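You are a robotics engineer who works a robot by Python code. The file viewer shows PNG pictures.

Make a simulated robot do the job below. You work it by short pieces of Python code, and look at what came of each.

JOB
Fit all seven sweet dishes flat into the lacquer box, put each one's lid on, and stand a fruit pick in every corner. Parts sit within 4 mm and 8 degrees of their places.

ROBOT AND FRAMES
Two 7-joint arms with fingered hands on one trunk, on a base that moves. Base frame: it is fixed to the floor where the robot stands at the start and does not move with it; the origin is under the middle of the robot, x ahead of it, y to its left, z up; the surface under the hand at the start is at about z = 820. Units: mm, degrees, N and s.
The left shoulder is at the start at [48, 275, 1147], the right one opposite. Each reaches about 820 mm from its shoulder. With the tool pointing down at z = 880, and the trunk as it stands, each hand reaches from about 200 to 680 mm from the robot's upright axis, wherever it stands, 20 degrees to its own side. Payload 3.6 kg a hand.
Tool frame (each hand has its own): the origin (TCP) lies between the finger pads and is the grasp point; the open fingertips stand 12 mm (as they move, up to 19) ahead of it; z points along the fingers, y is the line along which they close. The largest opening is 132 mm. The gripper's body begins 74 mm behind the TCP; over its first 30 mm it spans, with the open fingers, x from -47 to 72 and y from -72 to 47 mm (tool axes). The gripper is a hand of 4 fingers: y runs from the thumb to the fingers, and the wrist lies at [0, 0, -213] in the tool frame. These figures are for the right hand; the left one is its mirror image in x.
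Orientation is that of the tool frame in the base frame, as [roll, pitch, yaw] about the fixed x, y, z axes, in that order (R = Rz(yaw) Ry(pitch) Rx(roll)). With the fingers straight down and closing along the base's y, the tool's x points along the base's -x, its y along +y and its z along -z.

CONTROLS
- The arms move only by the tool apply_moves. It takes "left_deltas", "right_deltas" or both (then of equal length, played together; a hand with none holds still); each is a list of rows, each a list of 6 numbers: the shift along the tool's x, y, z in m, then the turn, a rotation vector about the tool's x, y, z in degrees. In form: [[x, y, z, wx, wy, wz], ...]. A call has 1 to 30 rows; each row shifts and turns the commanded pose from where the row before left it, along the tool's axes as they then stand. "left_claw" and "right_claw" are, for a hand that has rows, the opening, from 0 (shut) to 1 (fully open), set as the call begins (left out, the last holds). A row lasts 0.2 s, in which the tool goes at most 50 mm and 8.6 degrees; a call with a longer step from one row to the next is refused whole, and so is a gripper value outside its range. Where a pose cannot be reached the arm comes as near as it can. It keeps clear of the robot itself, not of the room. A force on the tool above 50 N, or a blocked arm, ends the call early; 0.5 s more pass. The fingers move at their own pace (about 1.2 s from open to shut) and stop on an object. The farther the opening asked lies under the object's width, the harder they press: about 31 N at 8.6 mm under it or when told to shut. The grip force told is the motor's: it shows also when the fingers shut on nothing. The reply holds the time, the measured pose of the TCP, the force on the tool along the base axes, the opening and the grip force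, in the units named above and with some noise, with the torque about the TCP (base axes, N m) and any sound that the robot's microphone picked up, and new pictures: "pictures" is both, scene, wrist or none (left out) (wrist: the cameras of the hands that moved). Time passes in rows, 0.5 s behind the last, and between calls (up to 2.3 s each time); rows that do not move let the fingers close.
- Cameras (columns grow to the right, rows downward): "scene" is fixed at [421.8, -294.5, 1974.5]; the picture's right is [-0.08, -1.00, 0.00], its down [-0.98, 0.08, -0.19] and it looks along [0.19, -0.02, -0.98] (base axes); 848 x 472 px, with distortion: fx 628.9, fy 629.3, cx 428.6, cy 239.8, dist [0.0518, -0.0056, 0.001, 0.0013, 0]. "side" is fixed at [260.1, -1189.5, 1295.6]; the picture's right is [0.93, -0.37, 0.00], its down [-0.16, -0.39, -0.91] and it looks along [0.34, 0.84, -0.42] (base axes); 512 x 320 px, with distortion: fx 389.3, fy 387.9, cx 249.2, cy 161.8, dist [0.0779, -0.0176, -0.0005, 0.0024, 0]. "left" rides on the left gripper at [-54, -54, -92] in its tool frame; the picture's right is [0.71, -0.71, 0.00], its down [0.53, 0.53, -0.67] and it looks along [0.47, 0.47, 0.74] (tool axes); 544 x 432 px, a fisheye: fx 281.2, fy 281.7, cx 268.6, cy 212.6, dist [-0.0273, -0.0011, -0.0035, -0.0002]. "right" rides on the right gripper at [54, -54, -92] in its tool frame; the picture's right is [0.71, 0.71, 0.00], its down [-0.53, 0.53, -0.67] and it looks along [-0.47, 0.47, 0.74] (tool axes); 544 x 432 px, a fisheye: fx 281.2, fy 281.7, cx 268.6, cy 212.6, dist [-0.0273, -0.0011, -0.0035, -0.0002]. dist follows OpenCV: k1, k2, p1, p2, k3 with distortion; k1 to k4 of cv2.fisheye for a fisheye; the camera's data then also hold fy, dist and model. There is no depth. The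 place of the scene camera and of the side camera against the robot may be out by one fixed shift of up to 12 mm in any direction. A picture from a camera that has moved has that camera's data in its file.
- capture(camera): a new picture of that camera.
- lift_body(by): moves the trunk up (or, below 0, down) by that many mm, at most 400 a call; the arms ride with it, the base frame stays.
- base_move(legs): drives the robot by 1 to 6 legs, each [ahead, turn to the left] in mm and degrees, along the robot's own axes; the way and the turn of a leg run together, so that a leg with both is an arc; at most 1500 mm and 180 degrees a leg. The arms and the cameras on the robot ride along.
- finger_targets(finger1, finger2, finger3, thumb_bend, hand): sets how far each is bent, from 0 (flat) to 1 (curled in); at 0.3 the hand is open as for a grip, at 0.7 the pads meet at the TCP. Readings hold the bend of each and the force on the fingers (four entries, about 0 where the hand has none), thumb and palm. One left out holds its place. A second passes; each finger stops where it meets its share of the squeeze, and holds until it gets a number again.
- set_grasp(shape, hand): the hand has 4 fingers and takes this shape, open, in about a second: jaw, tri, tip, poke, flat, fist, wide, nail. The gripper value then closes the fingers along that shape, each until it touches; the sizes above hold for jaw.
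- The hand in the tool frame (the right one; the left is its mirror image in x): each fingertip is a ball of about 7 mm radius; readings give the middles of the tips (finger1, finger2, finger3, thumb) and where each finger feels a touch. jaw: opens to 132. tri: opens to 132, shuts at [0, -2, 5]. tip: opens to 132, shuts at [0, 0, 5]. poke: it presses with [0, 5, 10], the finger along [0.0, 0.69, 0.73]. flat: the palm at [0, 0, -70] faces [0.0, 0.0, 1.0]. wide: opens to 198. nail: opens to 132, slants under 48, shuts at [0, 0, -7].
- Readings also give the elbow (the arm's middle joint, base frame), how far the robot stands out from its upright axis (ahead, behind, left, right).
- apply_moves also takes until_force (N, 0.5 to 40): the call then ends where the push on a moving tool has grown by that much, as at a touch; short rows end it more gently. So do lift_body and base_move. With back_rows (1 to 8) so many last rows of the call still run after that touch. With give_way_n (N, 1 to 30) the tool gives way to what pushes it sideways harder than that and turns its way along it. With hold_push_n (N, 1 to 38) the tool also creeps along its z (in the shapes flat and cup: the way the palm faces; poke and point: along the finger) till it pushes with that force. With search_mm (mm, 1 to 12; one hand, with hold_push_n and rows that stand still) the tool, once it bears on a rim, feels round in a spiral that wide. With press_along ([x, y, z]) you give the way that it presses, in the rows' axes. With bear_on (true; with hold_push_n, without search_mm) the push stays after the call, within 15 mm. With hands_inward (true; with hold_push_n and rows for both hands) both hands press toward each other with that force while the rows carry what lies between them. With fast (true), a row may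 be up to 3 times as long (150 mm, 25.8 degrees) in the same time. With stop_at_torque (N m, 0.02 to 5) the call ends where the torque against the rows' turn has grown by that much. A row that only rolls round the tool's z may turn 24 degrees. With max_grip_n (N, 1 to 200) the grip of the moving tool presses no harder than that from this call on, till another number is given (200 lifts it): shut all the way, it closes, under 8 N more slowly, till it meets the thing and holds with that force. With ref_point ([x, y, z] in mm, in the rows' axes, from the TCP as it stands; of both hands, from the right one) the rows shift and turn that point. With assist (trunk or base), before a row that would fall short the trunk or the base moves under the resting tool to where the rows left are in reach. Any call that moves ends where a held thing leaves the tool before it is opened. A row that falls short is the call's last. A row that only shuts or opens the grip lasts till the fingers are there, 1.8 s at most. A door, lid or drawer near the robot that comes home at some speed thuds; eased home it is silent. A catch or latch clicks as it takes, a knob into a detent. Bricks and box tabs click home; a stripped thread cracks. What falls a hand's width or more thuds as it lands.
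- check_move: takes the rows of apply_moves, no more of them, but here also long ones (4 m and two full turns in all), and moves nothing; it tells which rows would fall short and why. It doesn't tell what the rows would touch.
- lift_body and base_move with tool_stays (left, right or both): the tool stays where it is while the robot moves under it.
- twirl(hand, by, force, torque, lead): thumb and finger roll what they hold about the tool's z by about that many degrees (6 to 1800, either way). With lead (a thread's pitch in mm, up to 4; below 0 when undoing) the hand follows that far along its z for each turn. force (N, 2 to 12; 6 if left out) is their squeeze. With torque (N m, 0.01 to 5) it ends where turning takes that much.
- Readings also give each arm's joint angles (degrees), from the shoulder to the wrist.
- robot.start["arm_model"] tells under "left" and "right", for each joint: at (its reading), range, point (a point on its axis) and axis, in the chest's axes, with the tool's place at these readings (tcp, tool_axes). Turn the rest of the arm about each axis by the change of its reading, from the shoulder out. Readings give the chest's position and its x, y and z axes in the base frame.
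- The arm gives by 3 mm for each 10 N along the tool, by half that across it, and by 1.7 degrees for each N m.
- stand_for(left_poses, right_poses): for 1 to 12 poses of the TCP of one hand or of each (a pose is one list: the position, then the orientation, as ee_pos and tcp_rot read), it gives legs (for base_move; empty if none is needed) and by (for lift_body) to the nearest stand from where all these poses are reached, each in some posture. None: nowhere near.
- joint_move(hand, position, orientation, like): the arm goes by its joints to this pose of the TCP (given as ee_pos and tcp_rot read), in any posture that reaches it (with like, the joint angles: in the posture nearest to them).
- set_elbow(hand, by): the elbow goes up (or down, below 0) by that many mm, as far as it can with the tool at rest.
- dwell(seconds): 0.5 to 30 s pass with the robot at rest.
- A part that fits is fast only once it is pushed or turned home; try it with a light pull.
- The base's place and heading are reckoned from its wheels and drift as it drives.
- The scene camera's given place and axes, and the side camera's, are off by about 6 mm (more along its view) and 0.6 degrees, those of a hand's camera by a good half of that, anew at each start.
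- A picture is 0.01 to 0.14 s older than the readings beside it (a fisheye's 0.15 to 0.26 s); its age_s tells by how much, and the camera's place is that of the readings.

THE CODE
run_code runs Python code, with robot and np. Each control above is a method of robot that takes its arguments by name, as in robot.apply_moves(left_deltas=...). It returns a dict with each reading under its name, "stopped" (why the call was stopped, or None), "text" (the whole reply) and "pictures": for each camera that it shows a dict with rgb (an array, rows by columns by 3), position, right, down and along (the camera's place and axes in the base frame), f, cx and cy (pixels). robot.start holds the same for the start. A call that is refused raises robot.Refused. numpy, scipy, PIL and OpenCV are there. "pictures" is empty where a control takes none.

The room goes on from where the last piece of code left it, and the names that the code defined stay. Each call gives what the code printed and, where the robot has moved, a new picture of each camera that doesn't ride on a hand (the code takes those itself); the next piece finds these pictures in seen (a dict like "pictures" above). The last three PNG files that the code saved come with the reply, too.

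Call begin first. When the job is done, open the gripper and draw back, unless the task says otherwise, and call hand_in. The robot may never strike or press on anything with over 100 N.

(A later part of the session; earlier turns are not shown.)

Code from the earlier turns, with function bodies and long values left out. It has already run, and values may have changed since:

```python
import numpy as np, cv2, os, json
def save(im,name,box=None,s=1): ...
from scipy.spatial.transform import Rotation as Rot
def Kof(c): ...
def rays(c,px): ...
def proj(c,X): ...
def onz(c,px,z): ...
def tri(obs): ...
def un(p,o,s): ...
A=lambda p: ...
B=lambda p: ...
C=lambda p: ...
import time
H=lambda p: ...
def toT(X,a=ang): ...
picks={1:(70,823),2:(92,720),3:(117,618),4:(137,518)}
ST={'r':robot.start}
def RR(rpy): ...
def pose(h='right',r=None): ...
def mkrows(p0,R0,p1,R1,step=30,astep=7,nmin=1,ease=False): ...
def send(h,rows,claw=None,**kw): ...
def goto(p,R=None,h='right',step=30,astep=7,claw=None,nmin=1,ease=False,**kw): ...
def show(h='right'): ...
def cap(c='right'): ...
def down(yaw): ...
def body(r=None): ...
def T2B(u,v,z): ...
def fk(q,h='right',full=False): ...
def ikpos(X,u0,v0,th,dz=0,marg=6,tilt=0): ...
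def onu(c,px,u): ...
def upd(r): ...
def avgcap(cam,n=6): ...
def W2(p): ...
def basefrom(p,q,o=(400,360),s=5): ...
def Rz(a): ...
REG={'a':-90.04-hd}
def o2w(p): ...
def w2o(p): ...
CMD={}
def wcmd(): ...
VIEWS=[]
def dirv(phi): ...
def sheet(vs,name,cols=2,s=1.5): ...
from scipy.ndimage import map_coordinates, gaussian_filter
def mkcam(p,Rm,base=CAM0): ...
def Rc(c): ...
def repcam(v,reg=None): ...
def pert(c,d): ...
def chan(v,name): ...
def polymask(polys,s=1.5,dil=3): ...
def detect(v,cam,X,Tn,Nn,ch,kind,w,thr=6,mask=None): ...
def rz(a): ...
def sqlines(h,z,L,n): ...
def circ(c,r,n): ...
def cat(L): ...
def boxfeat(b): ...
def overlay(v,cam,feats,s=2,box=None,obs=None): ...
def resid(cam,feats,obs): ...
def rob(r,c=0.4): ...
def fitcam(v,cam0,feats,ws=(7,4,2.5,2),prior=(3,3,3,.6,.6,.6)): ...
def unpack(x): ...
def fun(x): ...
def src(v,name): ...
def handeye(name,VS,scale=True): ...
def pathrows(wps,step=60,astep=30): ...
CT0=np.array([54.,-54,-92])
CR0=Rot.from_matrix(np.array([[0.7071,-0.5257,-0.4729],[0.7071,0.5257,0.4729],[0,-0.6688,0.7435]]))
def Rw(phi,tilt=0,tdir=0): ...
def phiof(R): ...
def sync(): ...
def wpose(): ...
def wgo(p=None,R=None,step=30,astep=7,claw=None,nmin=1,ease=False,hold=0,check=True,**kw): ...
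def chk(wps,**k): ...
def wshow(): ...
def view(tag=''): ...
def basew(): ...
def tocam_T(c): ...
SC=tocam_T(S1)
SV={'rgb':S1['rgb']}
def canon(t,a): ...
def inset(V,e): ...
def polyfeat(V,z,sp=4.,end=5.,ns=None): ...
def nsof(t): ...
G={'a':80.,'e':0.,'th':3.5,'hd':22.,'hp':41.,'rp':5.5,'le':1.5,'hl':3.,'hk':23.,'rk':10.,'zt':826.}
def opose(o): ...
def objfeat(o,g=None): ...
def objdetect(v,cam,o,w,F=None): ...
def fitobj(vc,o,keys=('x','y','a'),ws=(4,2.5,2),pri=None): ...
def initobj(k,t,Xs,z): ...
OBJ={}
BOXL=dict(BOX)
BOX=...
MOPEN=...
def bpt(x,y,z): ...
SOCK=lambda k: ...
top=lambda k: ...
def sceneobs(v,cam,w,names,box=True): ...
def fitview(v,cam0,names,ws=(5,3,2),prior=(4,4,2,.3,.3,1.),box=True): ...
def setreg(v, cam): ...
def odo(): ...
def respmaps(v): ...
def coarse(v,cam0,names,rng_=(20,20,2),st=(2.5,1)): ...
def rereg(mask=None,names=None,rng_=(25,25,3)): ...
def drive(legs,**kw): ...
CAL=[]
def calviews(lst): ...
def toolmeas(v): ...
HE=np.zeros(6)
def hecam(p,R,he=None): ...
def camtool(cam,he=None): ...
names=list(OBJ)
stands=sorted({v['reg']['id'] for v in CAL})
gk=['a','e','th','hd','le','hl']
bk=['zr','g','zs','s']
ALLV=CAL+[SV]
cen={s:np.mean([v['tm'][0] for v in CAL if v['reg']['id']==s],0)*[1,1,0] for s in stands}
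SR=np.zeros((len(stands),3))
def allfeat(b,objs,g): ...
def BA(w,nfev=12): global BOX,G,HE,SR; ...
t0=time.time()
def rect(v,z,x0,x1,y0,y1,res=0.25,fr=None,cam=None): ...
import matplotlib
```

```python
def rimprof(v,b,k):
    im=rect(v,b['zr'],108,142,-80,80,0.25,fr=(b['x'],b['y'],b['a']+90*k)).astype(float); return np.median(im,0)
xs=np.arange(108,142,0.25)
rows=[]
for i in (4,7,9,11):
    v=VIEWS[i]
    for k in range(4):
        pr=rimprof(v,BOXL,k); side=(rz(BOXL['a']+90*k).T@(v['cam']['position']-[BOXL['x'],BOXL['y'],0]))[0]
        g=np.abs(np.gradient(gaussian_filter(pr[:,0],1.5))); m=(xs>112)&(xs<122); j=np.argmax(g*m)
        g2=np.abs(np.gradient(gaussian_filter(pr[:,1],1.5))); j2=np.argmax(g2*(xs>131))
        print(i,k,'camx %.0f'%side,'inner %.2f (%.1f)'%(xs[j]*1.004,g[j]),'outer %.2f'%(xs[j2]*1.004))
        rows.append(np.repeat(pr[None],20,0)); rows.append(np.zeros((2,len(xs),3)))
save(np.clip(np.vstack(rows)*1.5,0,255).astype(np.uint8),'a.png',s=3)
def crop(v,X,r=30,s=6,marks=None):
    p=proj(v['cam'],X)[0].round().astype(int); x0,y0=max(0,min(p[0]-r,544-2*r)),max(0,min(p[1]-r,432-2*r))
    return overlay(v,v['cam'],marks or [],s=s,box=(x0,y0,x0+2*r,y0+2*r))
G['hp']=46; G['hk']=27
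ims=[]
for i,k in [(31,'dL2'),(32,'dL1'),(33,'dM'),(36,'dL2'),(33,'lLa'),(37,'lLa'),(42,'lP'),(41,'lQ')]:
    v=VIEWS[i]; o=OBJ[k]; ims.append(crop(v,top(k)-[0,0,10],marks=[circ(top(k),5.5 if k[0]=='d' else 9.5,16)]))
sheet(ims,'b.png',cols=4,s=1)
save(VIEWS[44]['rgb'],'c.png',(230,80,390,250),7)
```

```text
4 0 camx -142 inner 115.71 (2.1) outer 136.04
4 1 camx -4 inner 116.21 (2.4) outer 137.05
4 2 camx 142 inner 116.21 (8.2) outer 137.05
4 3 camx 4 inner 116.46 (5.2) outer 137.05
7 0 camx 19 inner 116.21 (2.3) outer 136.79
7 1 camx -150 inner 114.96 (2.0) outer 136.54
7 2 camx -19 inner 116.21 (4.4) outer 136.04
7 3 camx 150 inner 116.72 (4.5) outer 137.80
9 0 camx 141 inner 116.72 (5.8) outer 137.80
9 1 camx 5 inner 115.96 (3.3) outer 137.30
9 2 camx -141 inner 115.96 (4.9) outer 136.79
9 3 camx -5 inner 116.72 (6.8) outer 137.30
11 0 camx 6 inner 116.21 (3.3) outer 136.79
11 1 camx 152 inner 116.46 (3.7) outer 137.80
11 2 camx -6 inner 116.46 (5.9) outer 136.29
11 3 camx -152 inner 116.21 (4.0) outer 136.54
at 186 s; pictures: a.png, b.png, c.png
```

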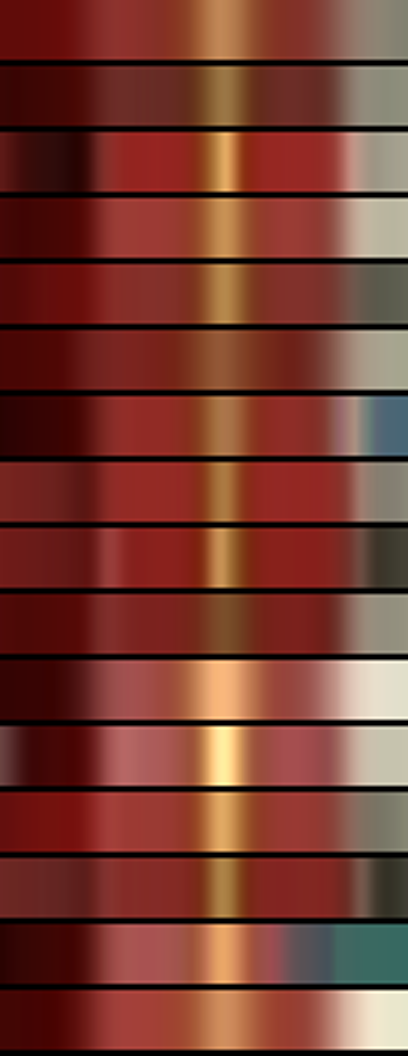

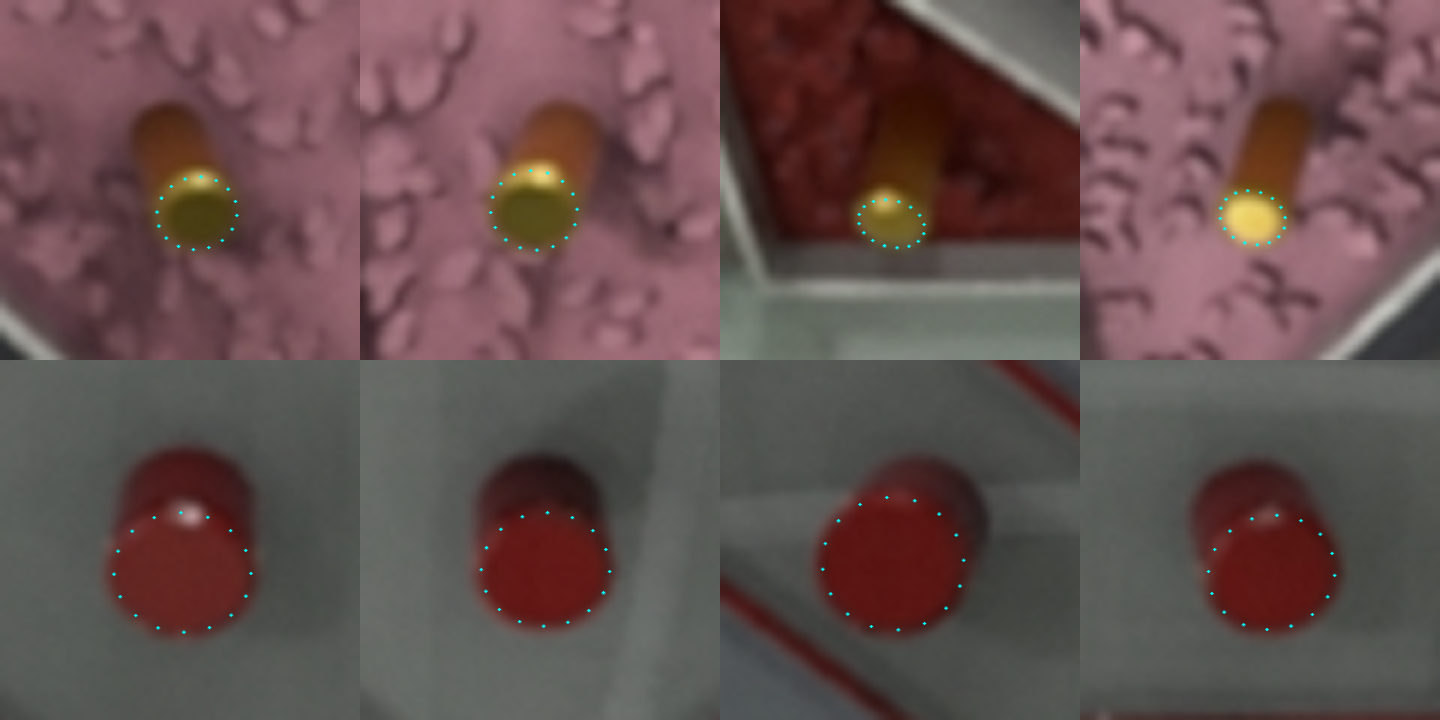

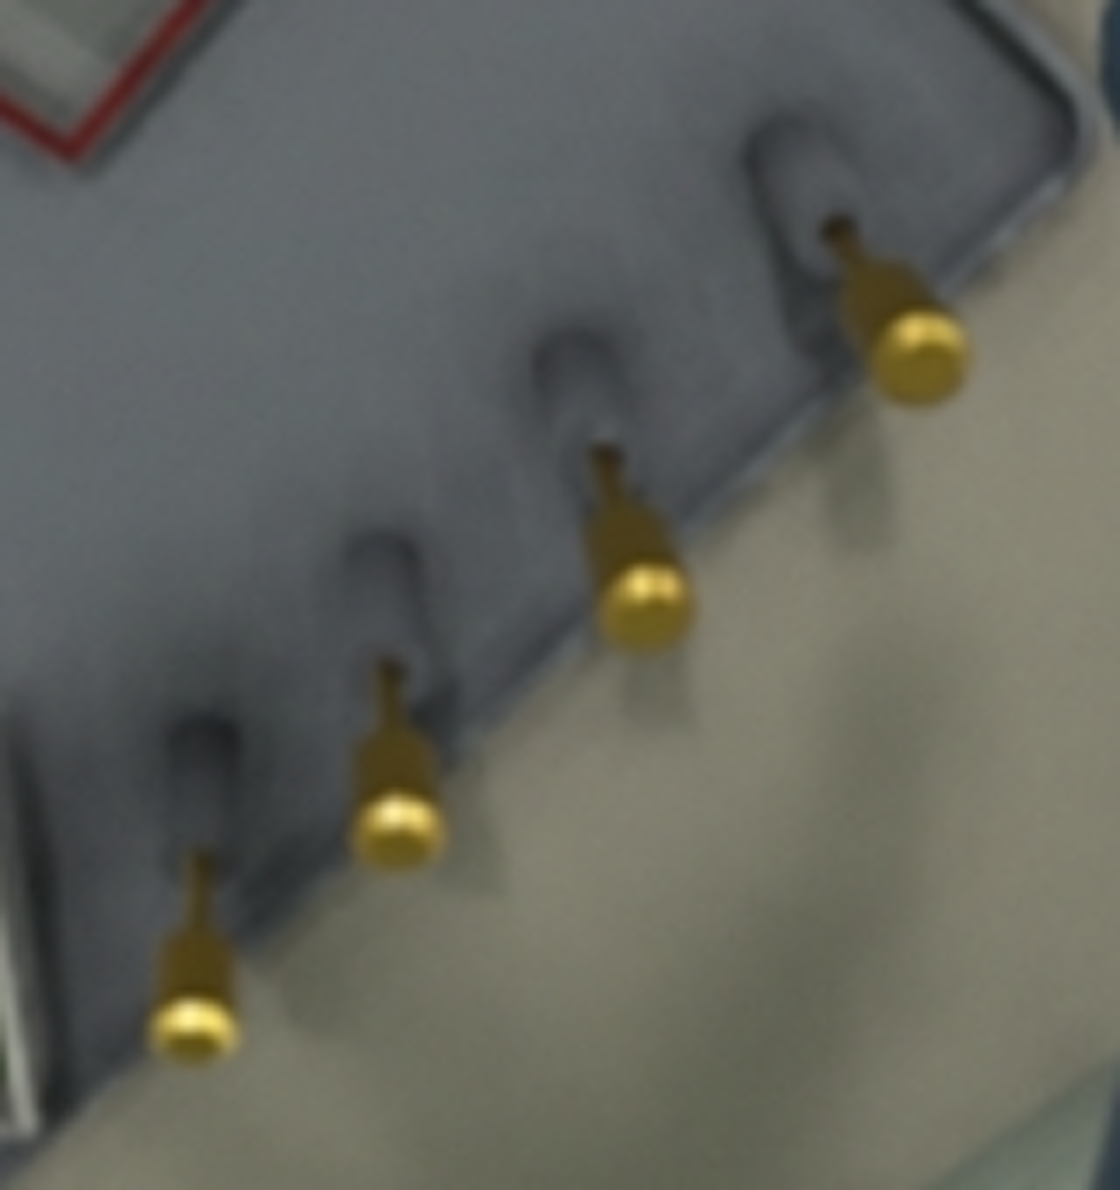

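```python
def lineprof(v,z,x0,x1,y0,y1):
    im=rect(v,z,x0,x1,y0,y1,0.5).astype(float); return np.median(im,0)
# table front edge seen from different sides gives the table height
for i,(y0,y1) in [(CAL[8]['i'],(-540,-450)),(39,(-180,-100)),(31,(-200,-120)),(41,(100,160)),(50,(170,230))]:
    v=VIEWS[i]; pr=lineprof(v,822,430,490,y0,y1).mean(1); g=np.gradient(gaussian_filter(pr,1.5)); j=np.argmax(g)
    print(i,'cam',v['cam']['position'],'edge',430+0.5*j)
ims=[]
for i,(y0,y1) in [(CAL[6]['i'],(-520,-400)),(CAL[8]['i'],(-560,-440)),(CAL[0]['i'],(-560,-440)),(33,(-200,-80)),(37,(-120,0)),(48,(130,250)),(43,(140,260))]:
    v=VIEWS[i]; im=rect(v,822,860,950,y0,y1,0.4).copy()
    for u in (900,910,920,930): im[:12,int((u-860)/0.4)]=(0,255,255)
    ims.append(np.clip(im*1.4,0,255).astype(np.uint8)); print(i,v['cam']['position'])
save(np.hstack(ims),'a.png')
pk={}
for k,p in picks.items():
    X=onz(SV['cam'],A(p),892)[0]; ob=[]
    pk[k]=X; print(k,X)
ims=[crop(VIEWS[i],pk[k]-[0,0,20],r=36,s=5,marks=[circ(pk[k],5,12),np.array([pk[k]-[0,0,d] for d in range(0,70,10)])]) for i,k in [(44,1),(44,3),(47,1),(47,2),(50,4),(50,2),(46,3),(42,2)]]
sheet(ims,'b.png',cols=4,s=1)
```

```text
27 cam [ 865.88 -502.82 1110.25] edge 463.0
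39 cam [ 732.43 -127.74 1078.61] edge 463.5
31 cam [ 461.81 -171.66 1078.43] edge 461.5
41 cam [ 440.69  129.78 1079.78] edge 460.0
50 cam [ 762.12  225.63 1090.48] edge 464.0
25 [ 717.21 -358.74 1097.37]
27 [ 865.88 -502.82 1110.25]
19 [ 584.5  -496.39 1110.25]
33 [ 662.42 -132.65 1059.43]
37 [ 760.95  -30.77 1077.92]
48 [ 758.87  271.8  1090.46]
43 [ 671.79  199.1  1059.39]
1 [519.05 287.77 892.  ]
2 [563.76 289.23 892.  ]
3 [609.04 289.27 892.  ]
4 [653.91 291.16 892.  ]
at 186 s; pictures: a.png, b.png
```

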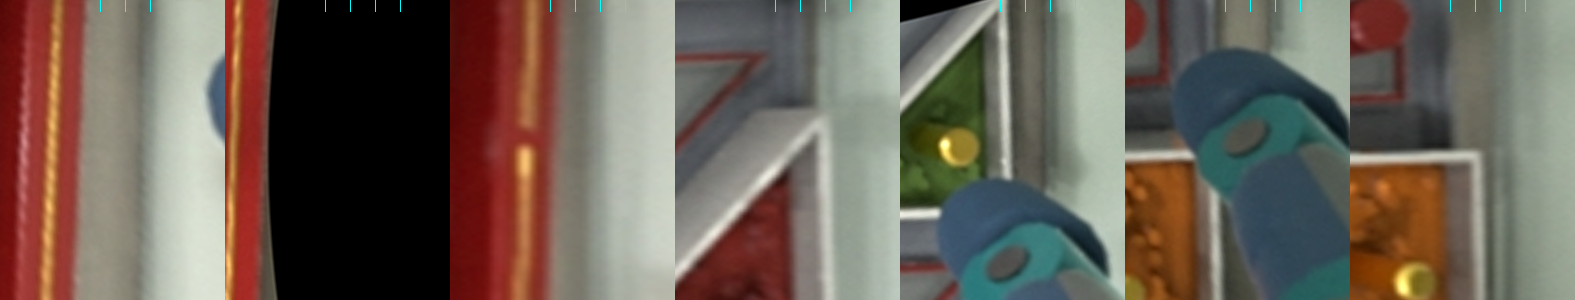

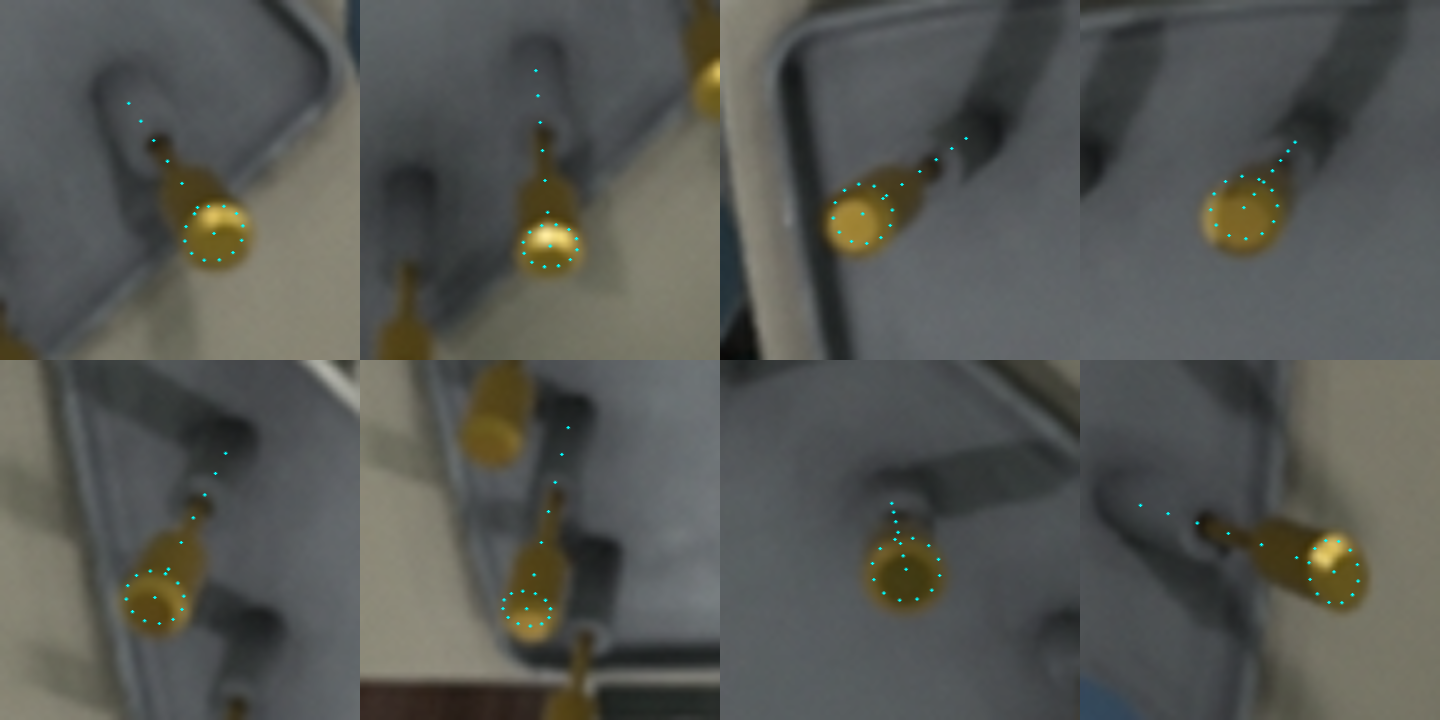

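```python
SC=SV['cam']; G['hp']=46.; G['hk']=27.
def wcam(v,reg=None):
    reg=reg or REG; p,R=toolmeas(v); Q=Rz(reg['a']); return hecam(Q.apply(p)+reg['t'],Q*R)
def adopt(v,cam):
    p,R=camtool(cam); pm,Rm=toolmeas(v)
    a=REG['a']+(R*(Rz(REG['a'])*Rm).inv()).as_rotvec(degrees=True)[2]
    t=p-Rz(a).apply(pm); t[2]=0; REG.update(a=a,t=t)
    CMD['p']=w2o(p); CMD['R']=Rz(-REG['a'])*R; v['tool']=(p,R); return p,R
def rereg(mask=None,names=None,rng_=(20,20,2)):
    v=view('reg'); v['mask']=MOPEN if mask is None else mask; names=list(OBJ) if names is None else names
    c,b=coarse(v,wcam(v),names,rng_); cam,d,r=fitview(v,c,names,prior=(4,4,.6,.08,.08,1.)); adopt(v,cam); REG['id']+=1; v['reg']=dict(REG)
    print('rereg coarse',b,'fine',d,len(r),'med %.2f'%np.median(abs(r)),'base',basew()); return v
wgo((660,150,1010),Rw(270)); wgo((640,130,1000),Rw(360),hold=2); v=rereg()
FI={}
for cl in (0.30,0.22,0.15,0.085):
    wgo(claw=cl,hold=4); r=ST['r']; print(cl,r['right_grip_width'],r['right_fingertips'],r['right_bend']); FI[cl]=cap()['rgb']
sheet(list(FI.values()),'a.png',s=1.6)
```

```text
rereg coarse [256.87  -2.5   -2.5    0.    71.09] fine [-0.69 -0.42 -0.33  0.07 -0.04 -0.44] 718 med 0.09 base [ 158.92 -240.1    89.57]
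0.3 39.1 [[26.3, 0.2, 4.1], [0.2, 26.1, 5.7], [-26.2, 0.2, 4.4], [-0.2, -26.5, 4.9]] [0.58, 0.58, 0.58, 0.58]
0.22 29.2 [[21.0, -0.6, 4.6], [0.2, 21.5, 5.2], [-21.2, 0.4, 5.7], [0.4, -20.8, 5.5]] [0.62, 0.61, 0.62, 0.61]
0.15 18.8 [[16.5, 0.5, 4.5], [0.7, 15.8, 5.0], [-16.1, 0.5, 4.8], [0.0, -16.4, 4.7]] [0.64, 0.64, 0.64, 0.64]
0.085 10.7 [[12.3, -0.3, 4.6], [0.3, 11.9, 6.2], [-11.7, 0.1, 4.2], [0.2, -13.0, 4.4]] [0.67, 0.66, 0.67, 0.67]
at 200 s; pictures: scene, side, a.png
```

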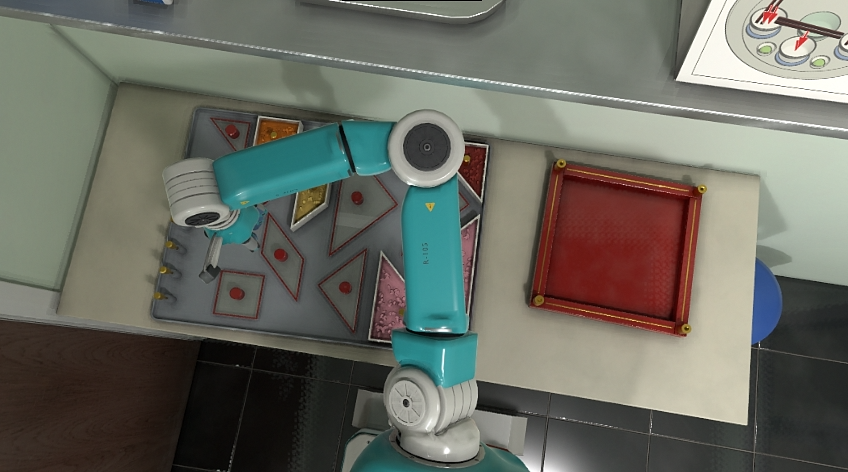

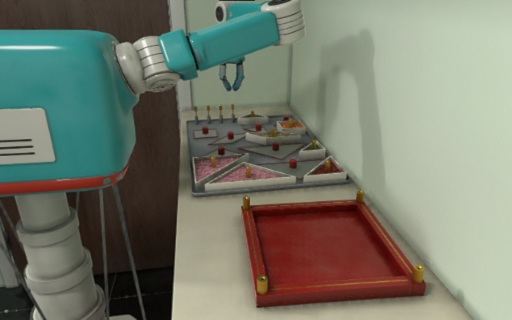

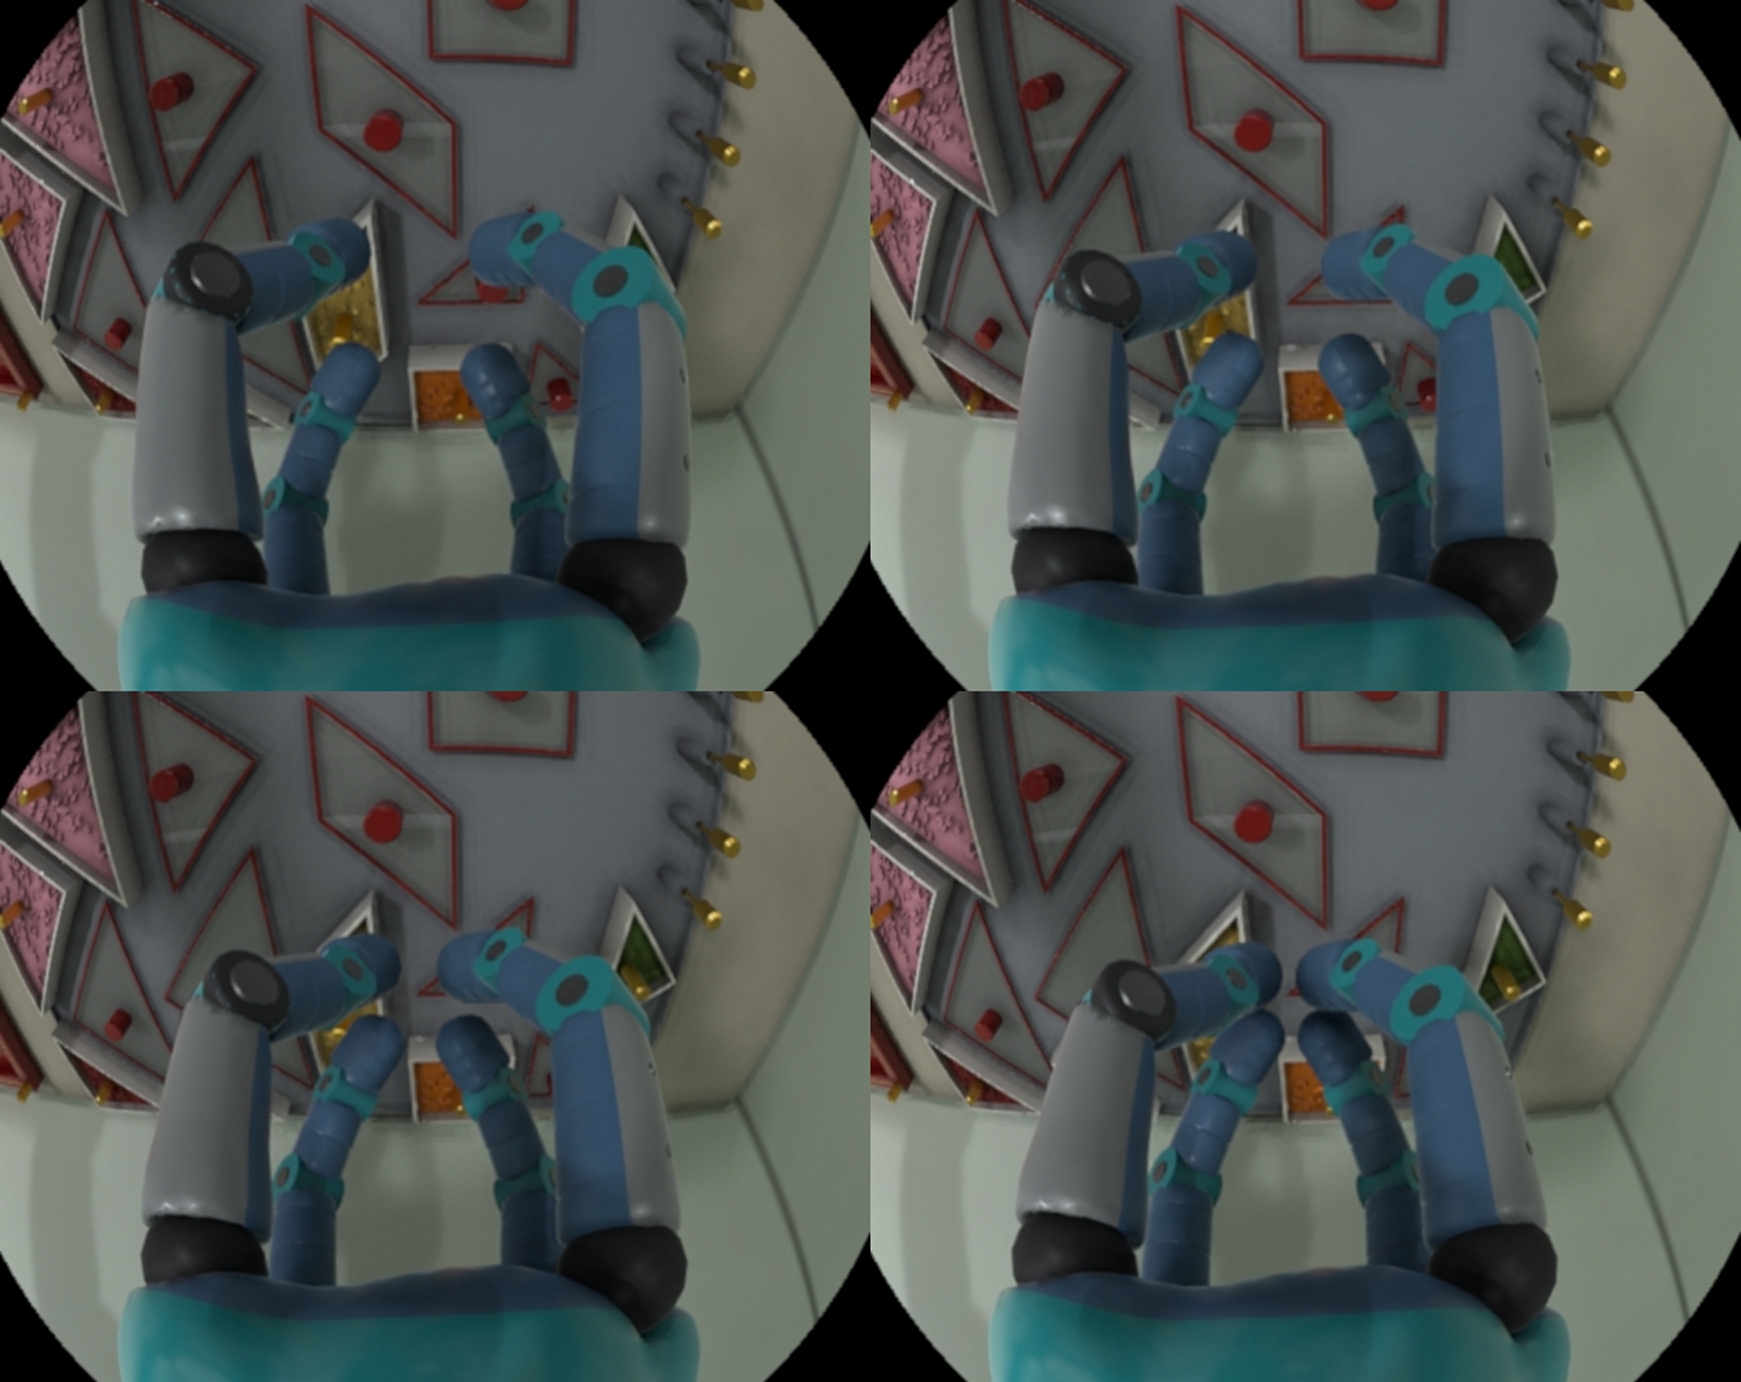

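```python
PA=np.array([(345,216),(370,240),(366,275),(300,305),(240,340),(255,440),(263,520),(266,490),(280,470),(298,405),(325,355),(352,340),(380,360),(350,430),(330,500),(328,594),(512,575),(510,505),(492,440),(462,375),(475,345),(505,345),(540,405),(570,480),(580,330),(545,292),(490,285),(468,250),(490,217),(555,210),(600,250),(650,255),(688,320),(692,520),(688,620),(700,640),(700,691),(118,691),(120,610),(142,590),(132,520),(142,330),(160,265),(195,240),(240,250),(295,232)],float)
PB=np.array([(385,250),(412,275),(405,312),(345,335),(285,360),(282,440),(280,500),(285,480),(300,460),(328,380),(358,330),(390,318),(415,340),(385,410),(350,490),(345,594),(497,575),(492,495),(463,420),(428,350),(440,320),(475,322),(512,375),(548,465),(528,355),(495,325),(450,315),(426,285),(448,252),(505,246),(545,275),(595,278),(635,335),(676,520),(688,620),(700,640),(700,691),(118,691),(120,610),(142,590),(146,520),(195,370),(220,295),(255,268),(300,280),(345,265)],float)
def fmask(w=None):
    w=ST['r']['right_grip_width'] if w is None else w
    if w>100: return MOPEN
    t=(w-10.7)/28.4; return polymask([PB+(PA-PB)*t],s=1.6,dil=4)
HELD={}
def heldobj(p,R):
    Q=(R*HELD['R']); t=p+R.apply(HELD['p']); M=Q.as_matrix(); zt=M[:,2]
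    ax=np.cross([0,0,1],zt); rv=np.degrees(ax/max(np.linalg.norm(ax),1e-12)*np.arcsin(min(1,np.linalg.norm(ax))))
    Mz=cv2.Rodrigues(np.radians(-rv))[0]@M
    return {'k':HELD['n'][0],'t':HELD['t'],'x':t[0],'y':t[1],'z':t[2],'a':np.degrees(np.arctan2(Mz[1,0],Mz[0,0])),'rx':rv[0],'ry':rv[1]}
def setheld(n,o,p,R):
    Q,t=opose(o); HELD.update(n=n,t=o['t'],R=R.inv()*Rot.from_matrix(Q),p=R.inv().apply(t-p))
def silh(cam,o,dil=4):
    Q,t=opose(o); V=canon(o['t'],G['a']); m=np.zeros((432,544),np.uint8)
    zs=(2.5,G['hd']) if o['k']=='d' else (2.5,7)
    for z in np.linspace(zs[0],zs[1],4):
        X=polyfeat(V,z,end=0,ns=[25]*len(V))[0]@Q.T+t; cv2.fillPoly(m,[np.clip(proj(cam,X),-2000,2000).round().astype(np.int32)],1)
    return cv2.dilate(m,np.ones((2*dil+1,2*dil+1),np.uint8))>0
def locate(wide=False,skip=(),fith=True,quiet=False,hp=None):
    v=view('loc'); fm=fmask(); v['mask']=fm; c0=wcam(v)
    names=[k for k in OBJ if k!=HELD.get('n') and k not in skip]
    if HELD:
        ho=heldobj(*camtool(c0))
        if fith:
            pri=hp or {'x':1.5,'y':1.5,'z':.7,'a':2,'rx':.7,'ry':.7}
            ho,OB,hr=fitobj([(v,c0)],ho,keys=('x','y','z','a','rx','ry'),ws=(5,3,2),pri=pri); setheld(HELD['n'],ho,*camtool(c0)); v['hO']=OB[0]
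        v['mask']=fm|silh(c0,ho)
    if wide: c0,b=coarse(v,c0,names,(18,18,2))
    cam,d,r=fitview(v,c0,names,ws=(5,3,2) if wide else (4,2.5,2),prior=(4,4,.6,.08,.08,1.) if wide else (1.5,1.5,.6,.08,.08,.3))
    p,R=adopt(v,cam); zt=R.apply([0,0,1]); s='v%d TCP %s phi %.2f lean %s | %sd %s n %d med %.2f sd %s'%(v['i'],p,phiof(R),np.degrees(zt[:2]),('coarse %s '%b if wide else ''),d,len(r),np.median(abs(r)),np.sqrt(np.diag(v['cov']))[[0,1,5]])
    if HELD:
        v['ho']=heldobj(p,R)
        if fith: s+='\n    held %s n %d med %.2f inhand %s'%(np.array([v['ho'][k] for k in ('x','y','z','a','rx','ry')]),len(hr),np.median(abs(hr)),R.inv().apply(opose(v['ho'])[0]@[0,0,36 if ho['k']=='d' else 18]+opose(v['ho'])[1]-p))
    if not quiet: print(s)
    return v
def vshow(v,name='a.png',s=2.2):
    F=list(v['F']);O=list(v['O'])
    if 'ho' in v: F+=objfeat(v['ho']); O+=list(v.get('hO',[]))
    save(overlay(v,v['cam'],[f[0][::2] for f in F],obs=O,s=s),name)
def shoulder(): b=basew(); return (rz(b[2])@[48,-275,0])[:2]+b[:2]
ZC=965
def tostand(X,rad=470,force=False):
    sh=shoulder(); lat=X[0]-sh[0]; ahead=np.clip(np.sqrt(max(rad**2-lat**2,0)),230,400); d=X[1]-ahead-sh[1]
    if abs(d)<45 and not force: return False
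    drive([[d,0]]); return True
def phiturn(phi1,p=None,z=None):
    # turn through the allowed range (about 60..410), in parts under 120 degrees
    p0,R0=wcmd(); q7=ST['r']['right_joint angles'][6]; f0=phiof(R0); f0+=360*round((245-q7-f0)/360)
    p=p0 if p is None else np.array(p,float); n=max(1,int(np.ceil(abs(phi1-f0)/120)))
    for i in range(1,n+1): wgo(p0+(p-p0)*i/n,Rw(f0+(phi1-f0)*i/n),ease=True,hold=1 if i==n else 0)
wgo((650,130,ZC+10),claw=0.22)
tostand(top('dL1')); v=locate(wide=True); print(basew()); wshow()
X=top('dL1'); phiturn(270,(X[0],X[1],935)); v=locate(); wshow(); vshow(v)
```

```text
v52 TCP [ 647.26 -283.34  973.34] phi 359.41 lean [0.05 0.13] | coarse [199.    -3.     4.5    0.    68.67] d [-1.29  0.98  0.6  -0.07 -0.02  0.  ] n 532 med 0.10 sd [0.22 0.17 0.02]
[ 155.03 -646.38   89.27]
t 204.2 W [ 647.6 -283.8  972.7] phi 359.4 err [ 0.3 -0.4 -0.6] [ 0.1 -0.  -0. ] F [0.9, 0.5, 0.6] w 28.2 g 0.0 q [  56.  102.  -54.  110.  -77.   84. -111.] elb [ 733. -562. 1210.]
v53 TCP [ 640.52 -205.12  934.96] phi 269.94 lean [-0.08  0.23] | d [ 0.02 -0.13 -0.78  0.02 -0.02  0.07] n 386 med 0.13 sd [0.19 0.19 0.03]
t 208.2 W [ 639.8 -205.5  935.8] phi 269.9 err [-0.7 -0.4  0.8] [-0. -0.  0.] F [0.1, 0.0, 0.4] w 28.2 g 0.0 q [ 60.  86. -56.  94. -85.  87. -23.] elb [ 720. -487. 1158.]
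at 208 s; pictures: scene, side, a.png
```

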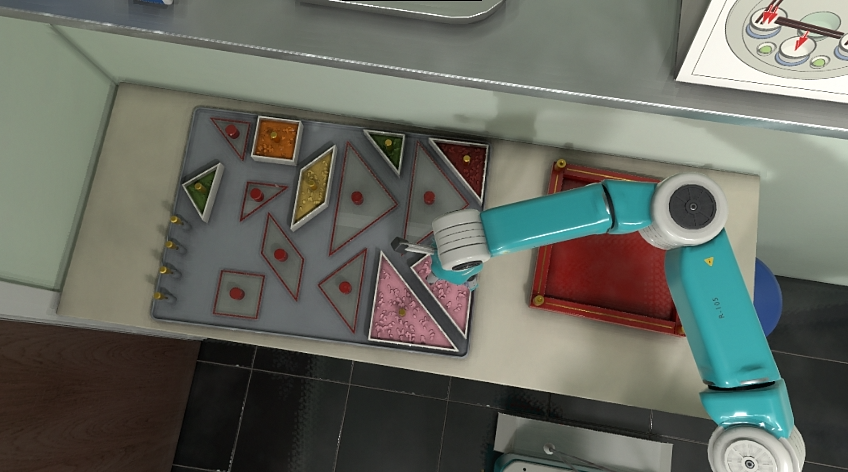

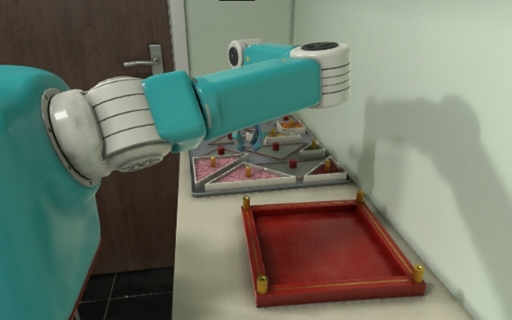

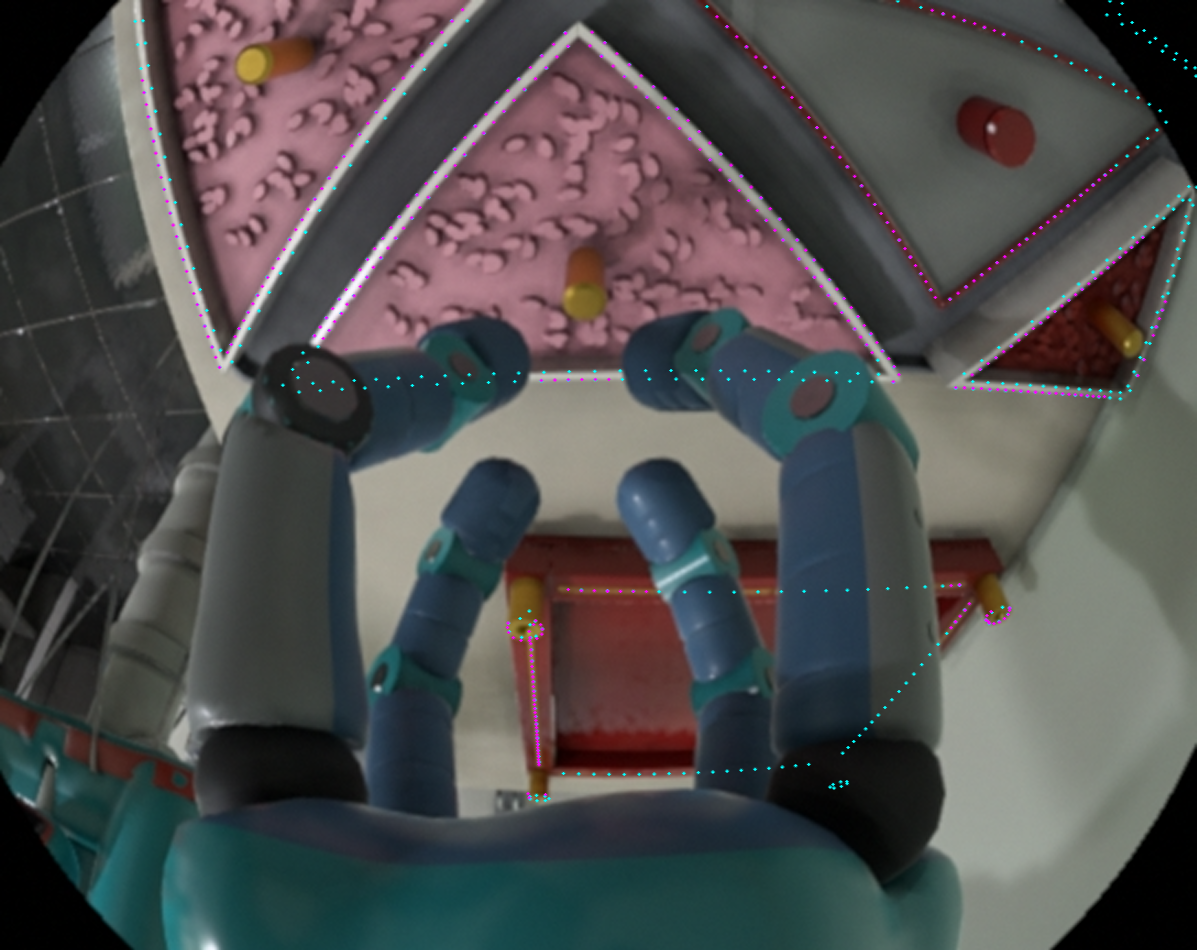

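```python
def servo(target,R,tol=0.35,n=3,**k):
    v=locate(**k)
    for i in range(n):
        p,Rr=v['tool']; e=np.array(target)-p; ea=(R*Rr.inv()).as_rotvec(degrees=True)
        if np.linalg.norm(e[:2])<tol and abs(e[2])<1.0 and np.abs(ea).max()<0.25: break
        wgo(target,R,hold=2); v=locate(**k)
    return v
X=top('dL1'); R=Rw(270)
wgo((X[0],X[1],890),R,step=15,hold=1); v=servo((X[0],X[1],890),R)
wgo((X[0],X[1],867),R,step=5,until_force=4); v=locate(); wshow(); vshow(v); print(ST['r']['right_finger forces'])
save(overlay(v,v['cam'],[circ(X,5.7,16),circ(v['tool'][0]-[0,0,5],1,6)],s=6,box=(190,120,340,260)),'b.png')
```

```text
v54 TCP [ 642.45 -205.06  890.47] phi 270.01 lean [ 0.09 -0.36] | d [-0.15  0.46  0.62 -0.01 -0.01 -0.04] n 320 med 0.17 sd [0.15 0.14 0.04]
v55 TCP [ 641.39 -206.06  889.57] phi 270.05 lean [0.01 0.1 ] | d [ 0.09 -1.09  0.48 -0.   -0.03  0.05] n 320 med 0.16 sd [0.15 0.14 0.04]
v56 TCP [ 641.71 -205.39  889.89] phi 270.01 lean [-0.01  0.14] | d [-0.63  0.26 -0.61  0.01 -0.04  0.06] n 326 med 0.19 sd [0.15 0.14 0.04]
v57 TCP [ 640.67 -205.88  868.21] phi 270.01 lean [-0.    0.12] | d [-0.2  -0.21  0.48 -0.01 -0.06 -0.07] n 284 med 0.18 sd [0.13 0.12 0.04]
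t 212.2 W [ 640.3 -206.3  867.1] phi 270.0 err [-0.4 -0.4 -1.1] [-0.1  0.1  0. ] F [-0.3, 0.2, 0.6] w 28.2 g 0.0 q [ 54.  82. -59.  92. -90.  79. -23.] elb [ 717. -480. 1137.]
[0.0, 0.0, 0.0, 0.0, 0.0, 0.0]
at 212 s; pictures: scene, side, a.png, b.png
```

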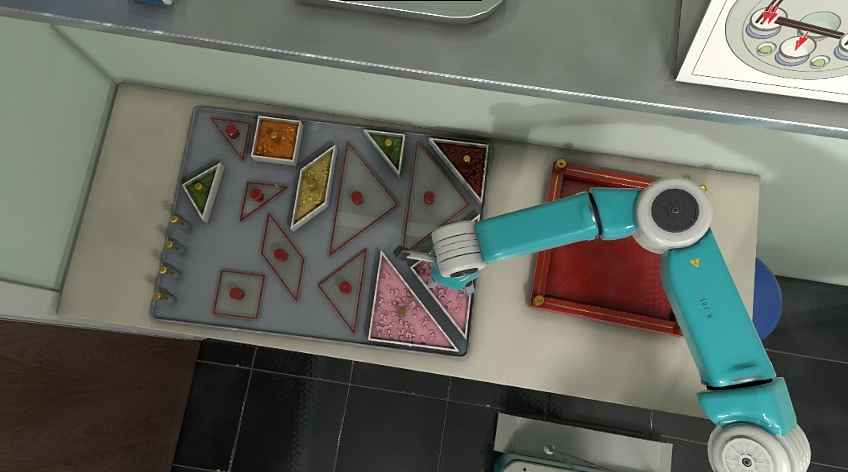

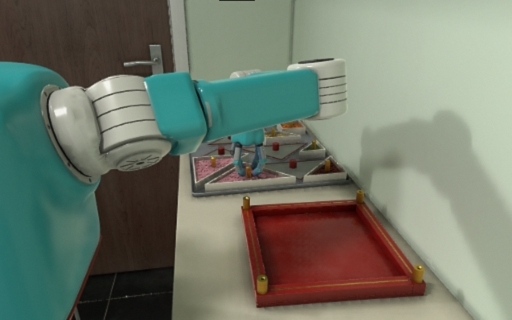

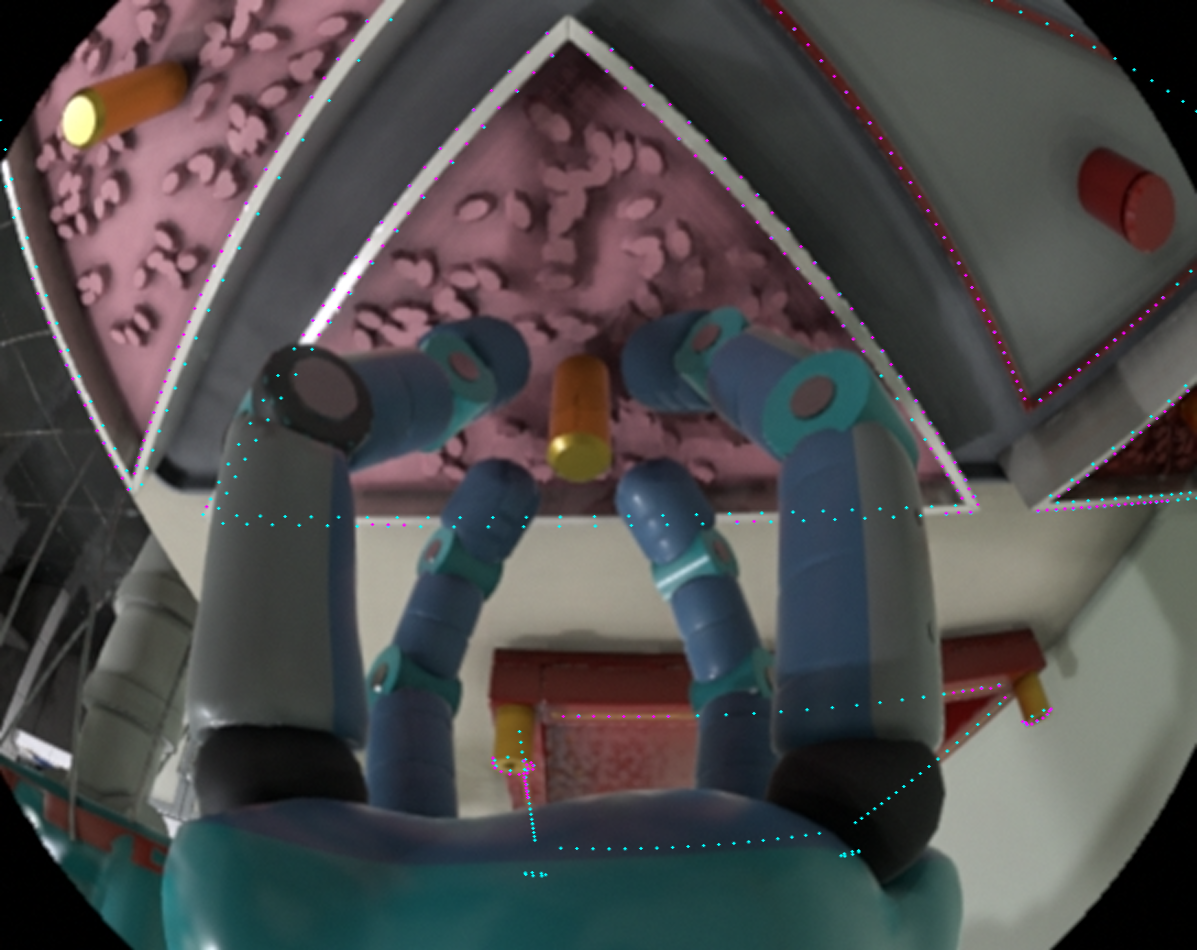

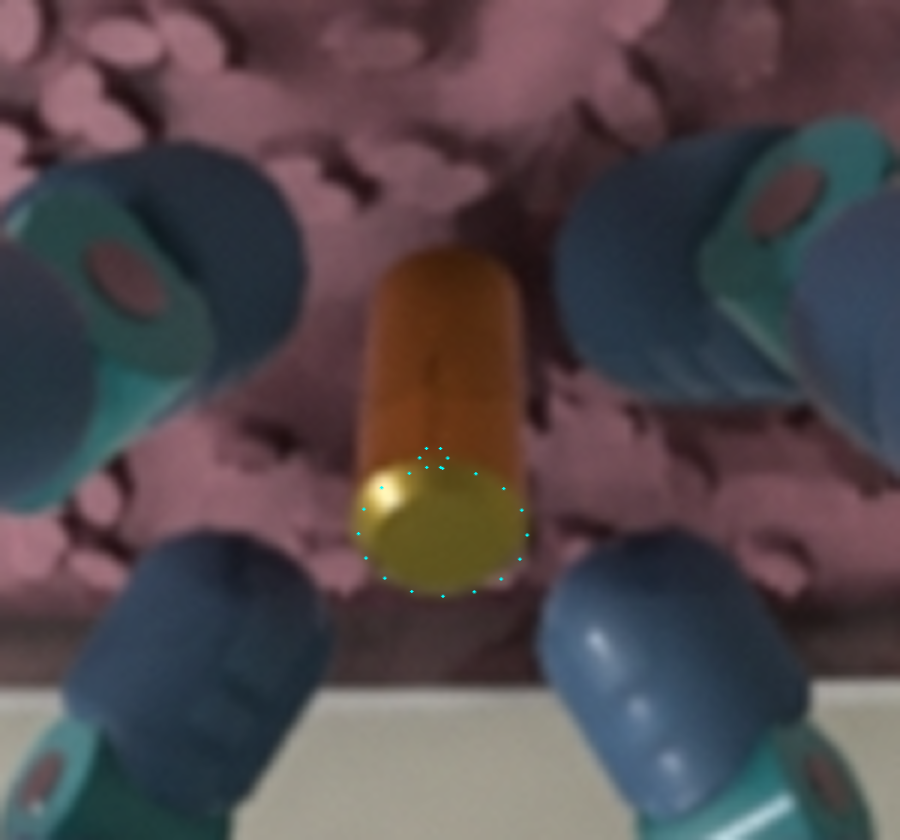

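```python
wgo((X[0],X[1],866.5),R,hold=2); v=locate()
def close(n,F=20):
    p,R=wcmd(); wgo(claw=0.0,hold=4,max_grip_n=F); setheld(n,OBJ[n],p,R); r=ST['r']
    print('grip',r['right_grip_width'],r['right_grip_force'],r['right_finger forces'],r['right_fingertips'],'F',r['right_contact_force'])
close('dL1'); v=locate()
p,R=wcmd(); wgo(p+[0,0,12],step=4,hold=4); v=locate(); wshow(); vshow(v); print(ST['r']['text'])
```

```text
v58 TCP [ 640.96 -206.23  865.31] phi 269.97 lean [0.01 0.12] | d [ 0.23  0.07 -0.25  0.01 -0.08  0.01] n 281 med 0.17 sd [0.13 0.12 0.04]
grip 5.2 19.8 [17.1, 19.2, 16.6, 0.0, 20.2, 0.0] [[9.9, 0.4, 4.8], [-0.5, 9.3, 5.7], [-9.6, -0.4, 4.8], [-0.4, -8.2, 5.1]] F [0.2, 0.2, 0.2]
v59 TCP [ 640.94 -205.63  864.89] phi 270.03 lean [0.03 0.14] | d [-0.44  0.72 -0.59  0.03 -0.1  -0.01] n 178 med 0.13 sd [0.22 0.16 0.06]
    held [ 641.57 -206.04  825.14   91.44   -0.73   -0.1 ] n 153 med 0.20 inhand [0.43 0.37 3.76]
v60 TCP [ 641.02 -205.47  878.21] phi 270.07 lean [0.03 0.1 ] | d [ 0.17 -1.63 -0.7   0.03 -0.08  0.06] n 187 med 0.17 sd [0.23 0.18 0.05]
    held [ 641.42 -206.24  838.     91.29   -1.44    0.27] n 151 med 0.27 inhand [0.5  0.31 4.22]
t 216.9 W [ 640.1 -205.9  878.9] phi 270.1 err [-0.9 -0.4  0.7] [-0.   0.1  0. ] F [-0.2, 0.2, -2.3] w 5.2 g 19.8 q [ 55.  83. -59.  93. -89.  80. -23.] elb [ 717. -482. 1136.]
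time: 216.9
left_ee_pos: [-207.6, -327.8, 1003.4]
left_tcp_rot: [179.7, -0.1, -98.6]
left_contact_force: [-0.5, 0.0, -0.1]
left_mean force: [-0.15, -0.11, -0.06]
left_ft_torque: [-0.01, 0.0, 0.0]
left_grip_width: 13.8
left_grip_force: 0.1
left_shape: jaw
left_bend: [0.66, 0.66, 0.66, 0.66]
left_finger forces: [0.0, 0.1, 0.0, 0.0, 0.1, 0.0]
left_fingertips: [[-13.2, -0.5, 4.9], [0.4, 12.5, 5.5], [12.9, -0.4, 4.3], [-0.1, -12.9, 5.2]]
left_joint angles: [60.9, 78.2, -36.4, 136.7, -75.6, 102.1, -16.6]
left_elbow: [-477.5, -393.5, 1149.8]
right_ee_pos: [578.1, -299.9, 878.9]
right_tcp_rot: [-179.9, 0.0, 37.1]
right_contact_force: [-0.2, 0.2, -2.3]
right_mean force: [0.02, 0.04, -2.01]
right_ft_torque: [0.0, -0.05, -0.04]
right_grip_width: 5.2
right_grip_force: 19.8
right_shape: jaw
right_bend: [0.69, 0.68, 0.69, 0.69]
right_finger forces: [17.1, 19.2, 16.7, 0.1, 20.2, 0.1]
right_fingertips: [[9.9, 0.4, 4.8], [-0.5, 9.3, 5.7], [-9.6, -0.4, 4.8], [-0.4, -8.2, 5.1]]
right_touch: [[6.4, 0.6, 4.7], [0.3, 5.8, 6.7], [-6.0, -0.1, 5.0], [0.3, -5.1, 5.2]]
right_joint angles: [54.8, 82.8, -58.8, 92.7, -88.8, 80.4, -23.3]
right_elbow: [615.3, -584.2, 1136.4]
right joints allow a turn about the tool's z of: [190.0, -140.0]
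trunk travel left (down, up): [-401.0, 275.0]
robot x, y, heading: [37.0, -671.1, 81.4]
stands out: [559.0, 260.0, 615.0, 628.0]
chest position: [35.2, -669.8, 1127.4]
chest axes: [[0.1476, 0.9884, -0.037], [-0.989, 0.1477, 0.0001], [0.0056, 0.0365, 0.9993]]
at 217 s; pictures: scene, side, a.png
```

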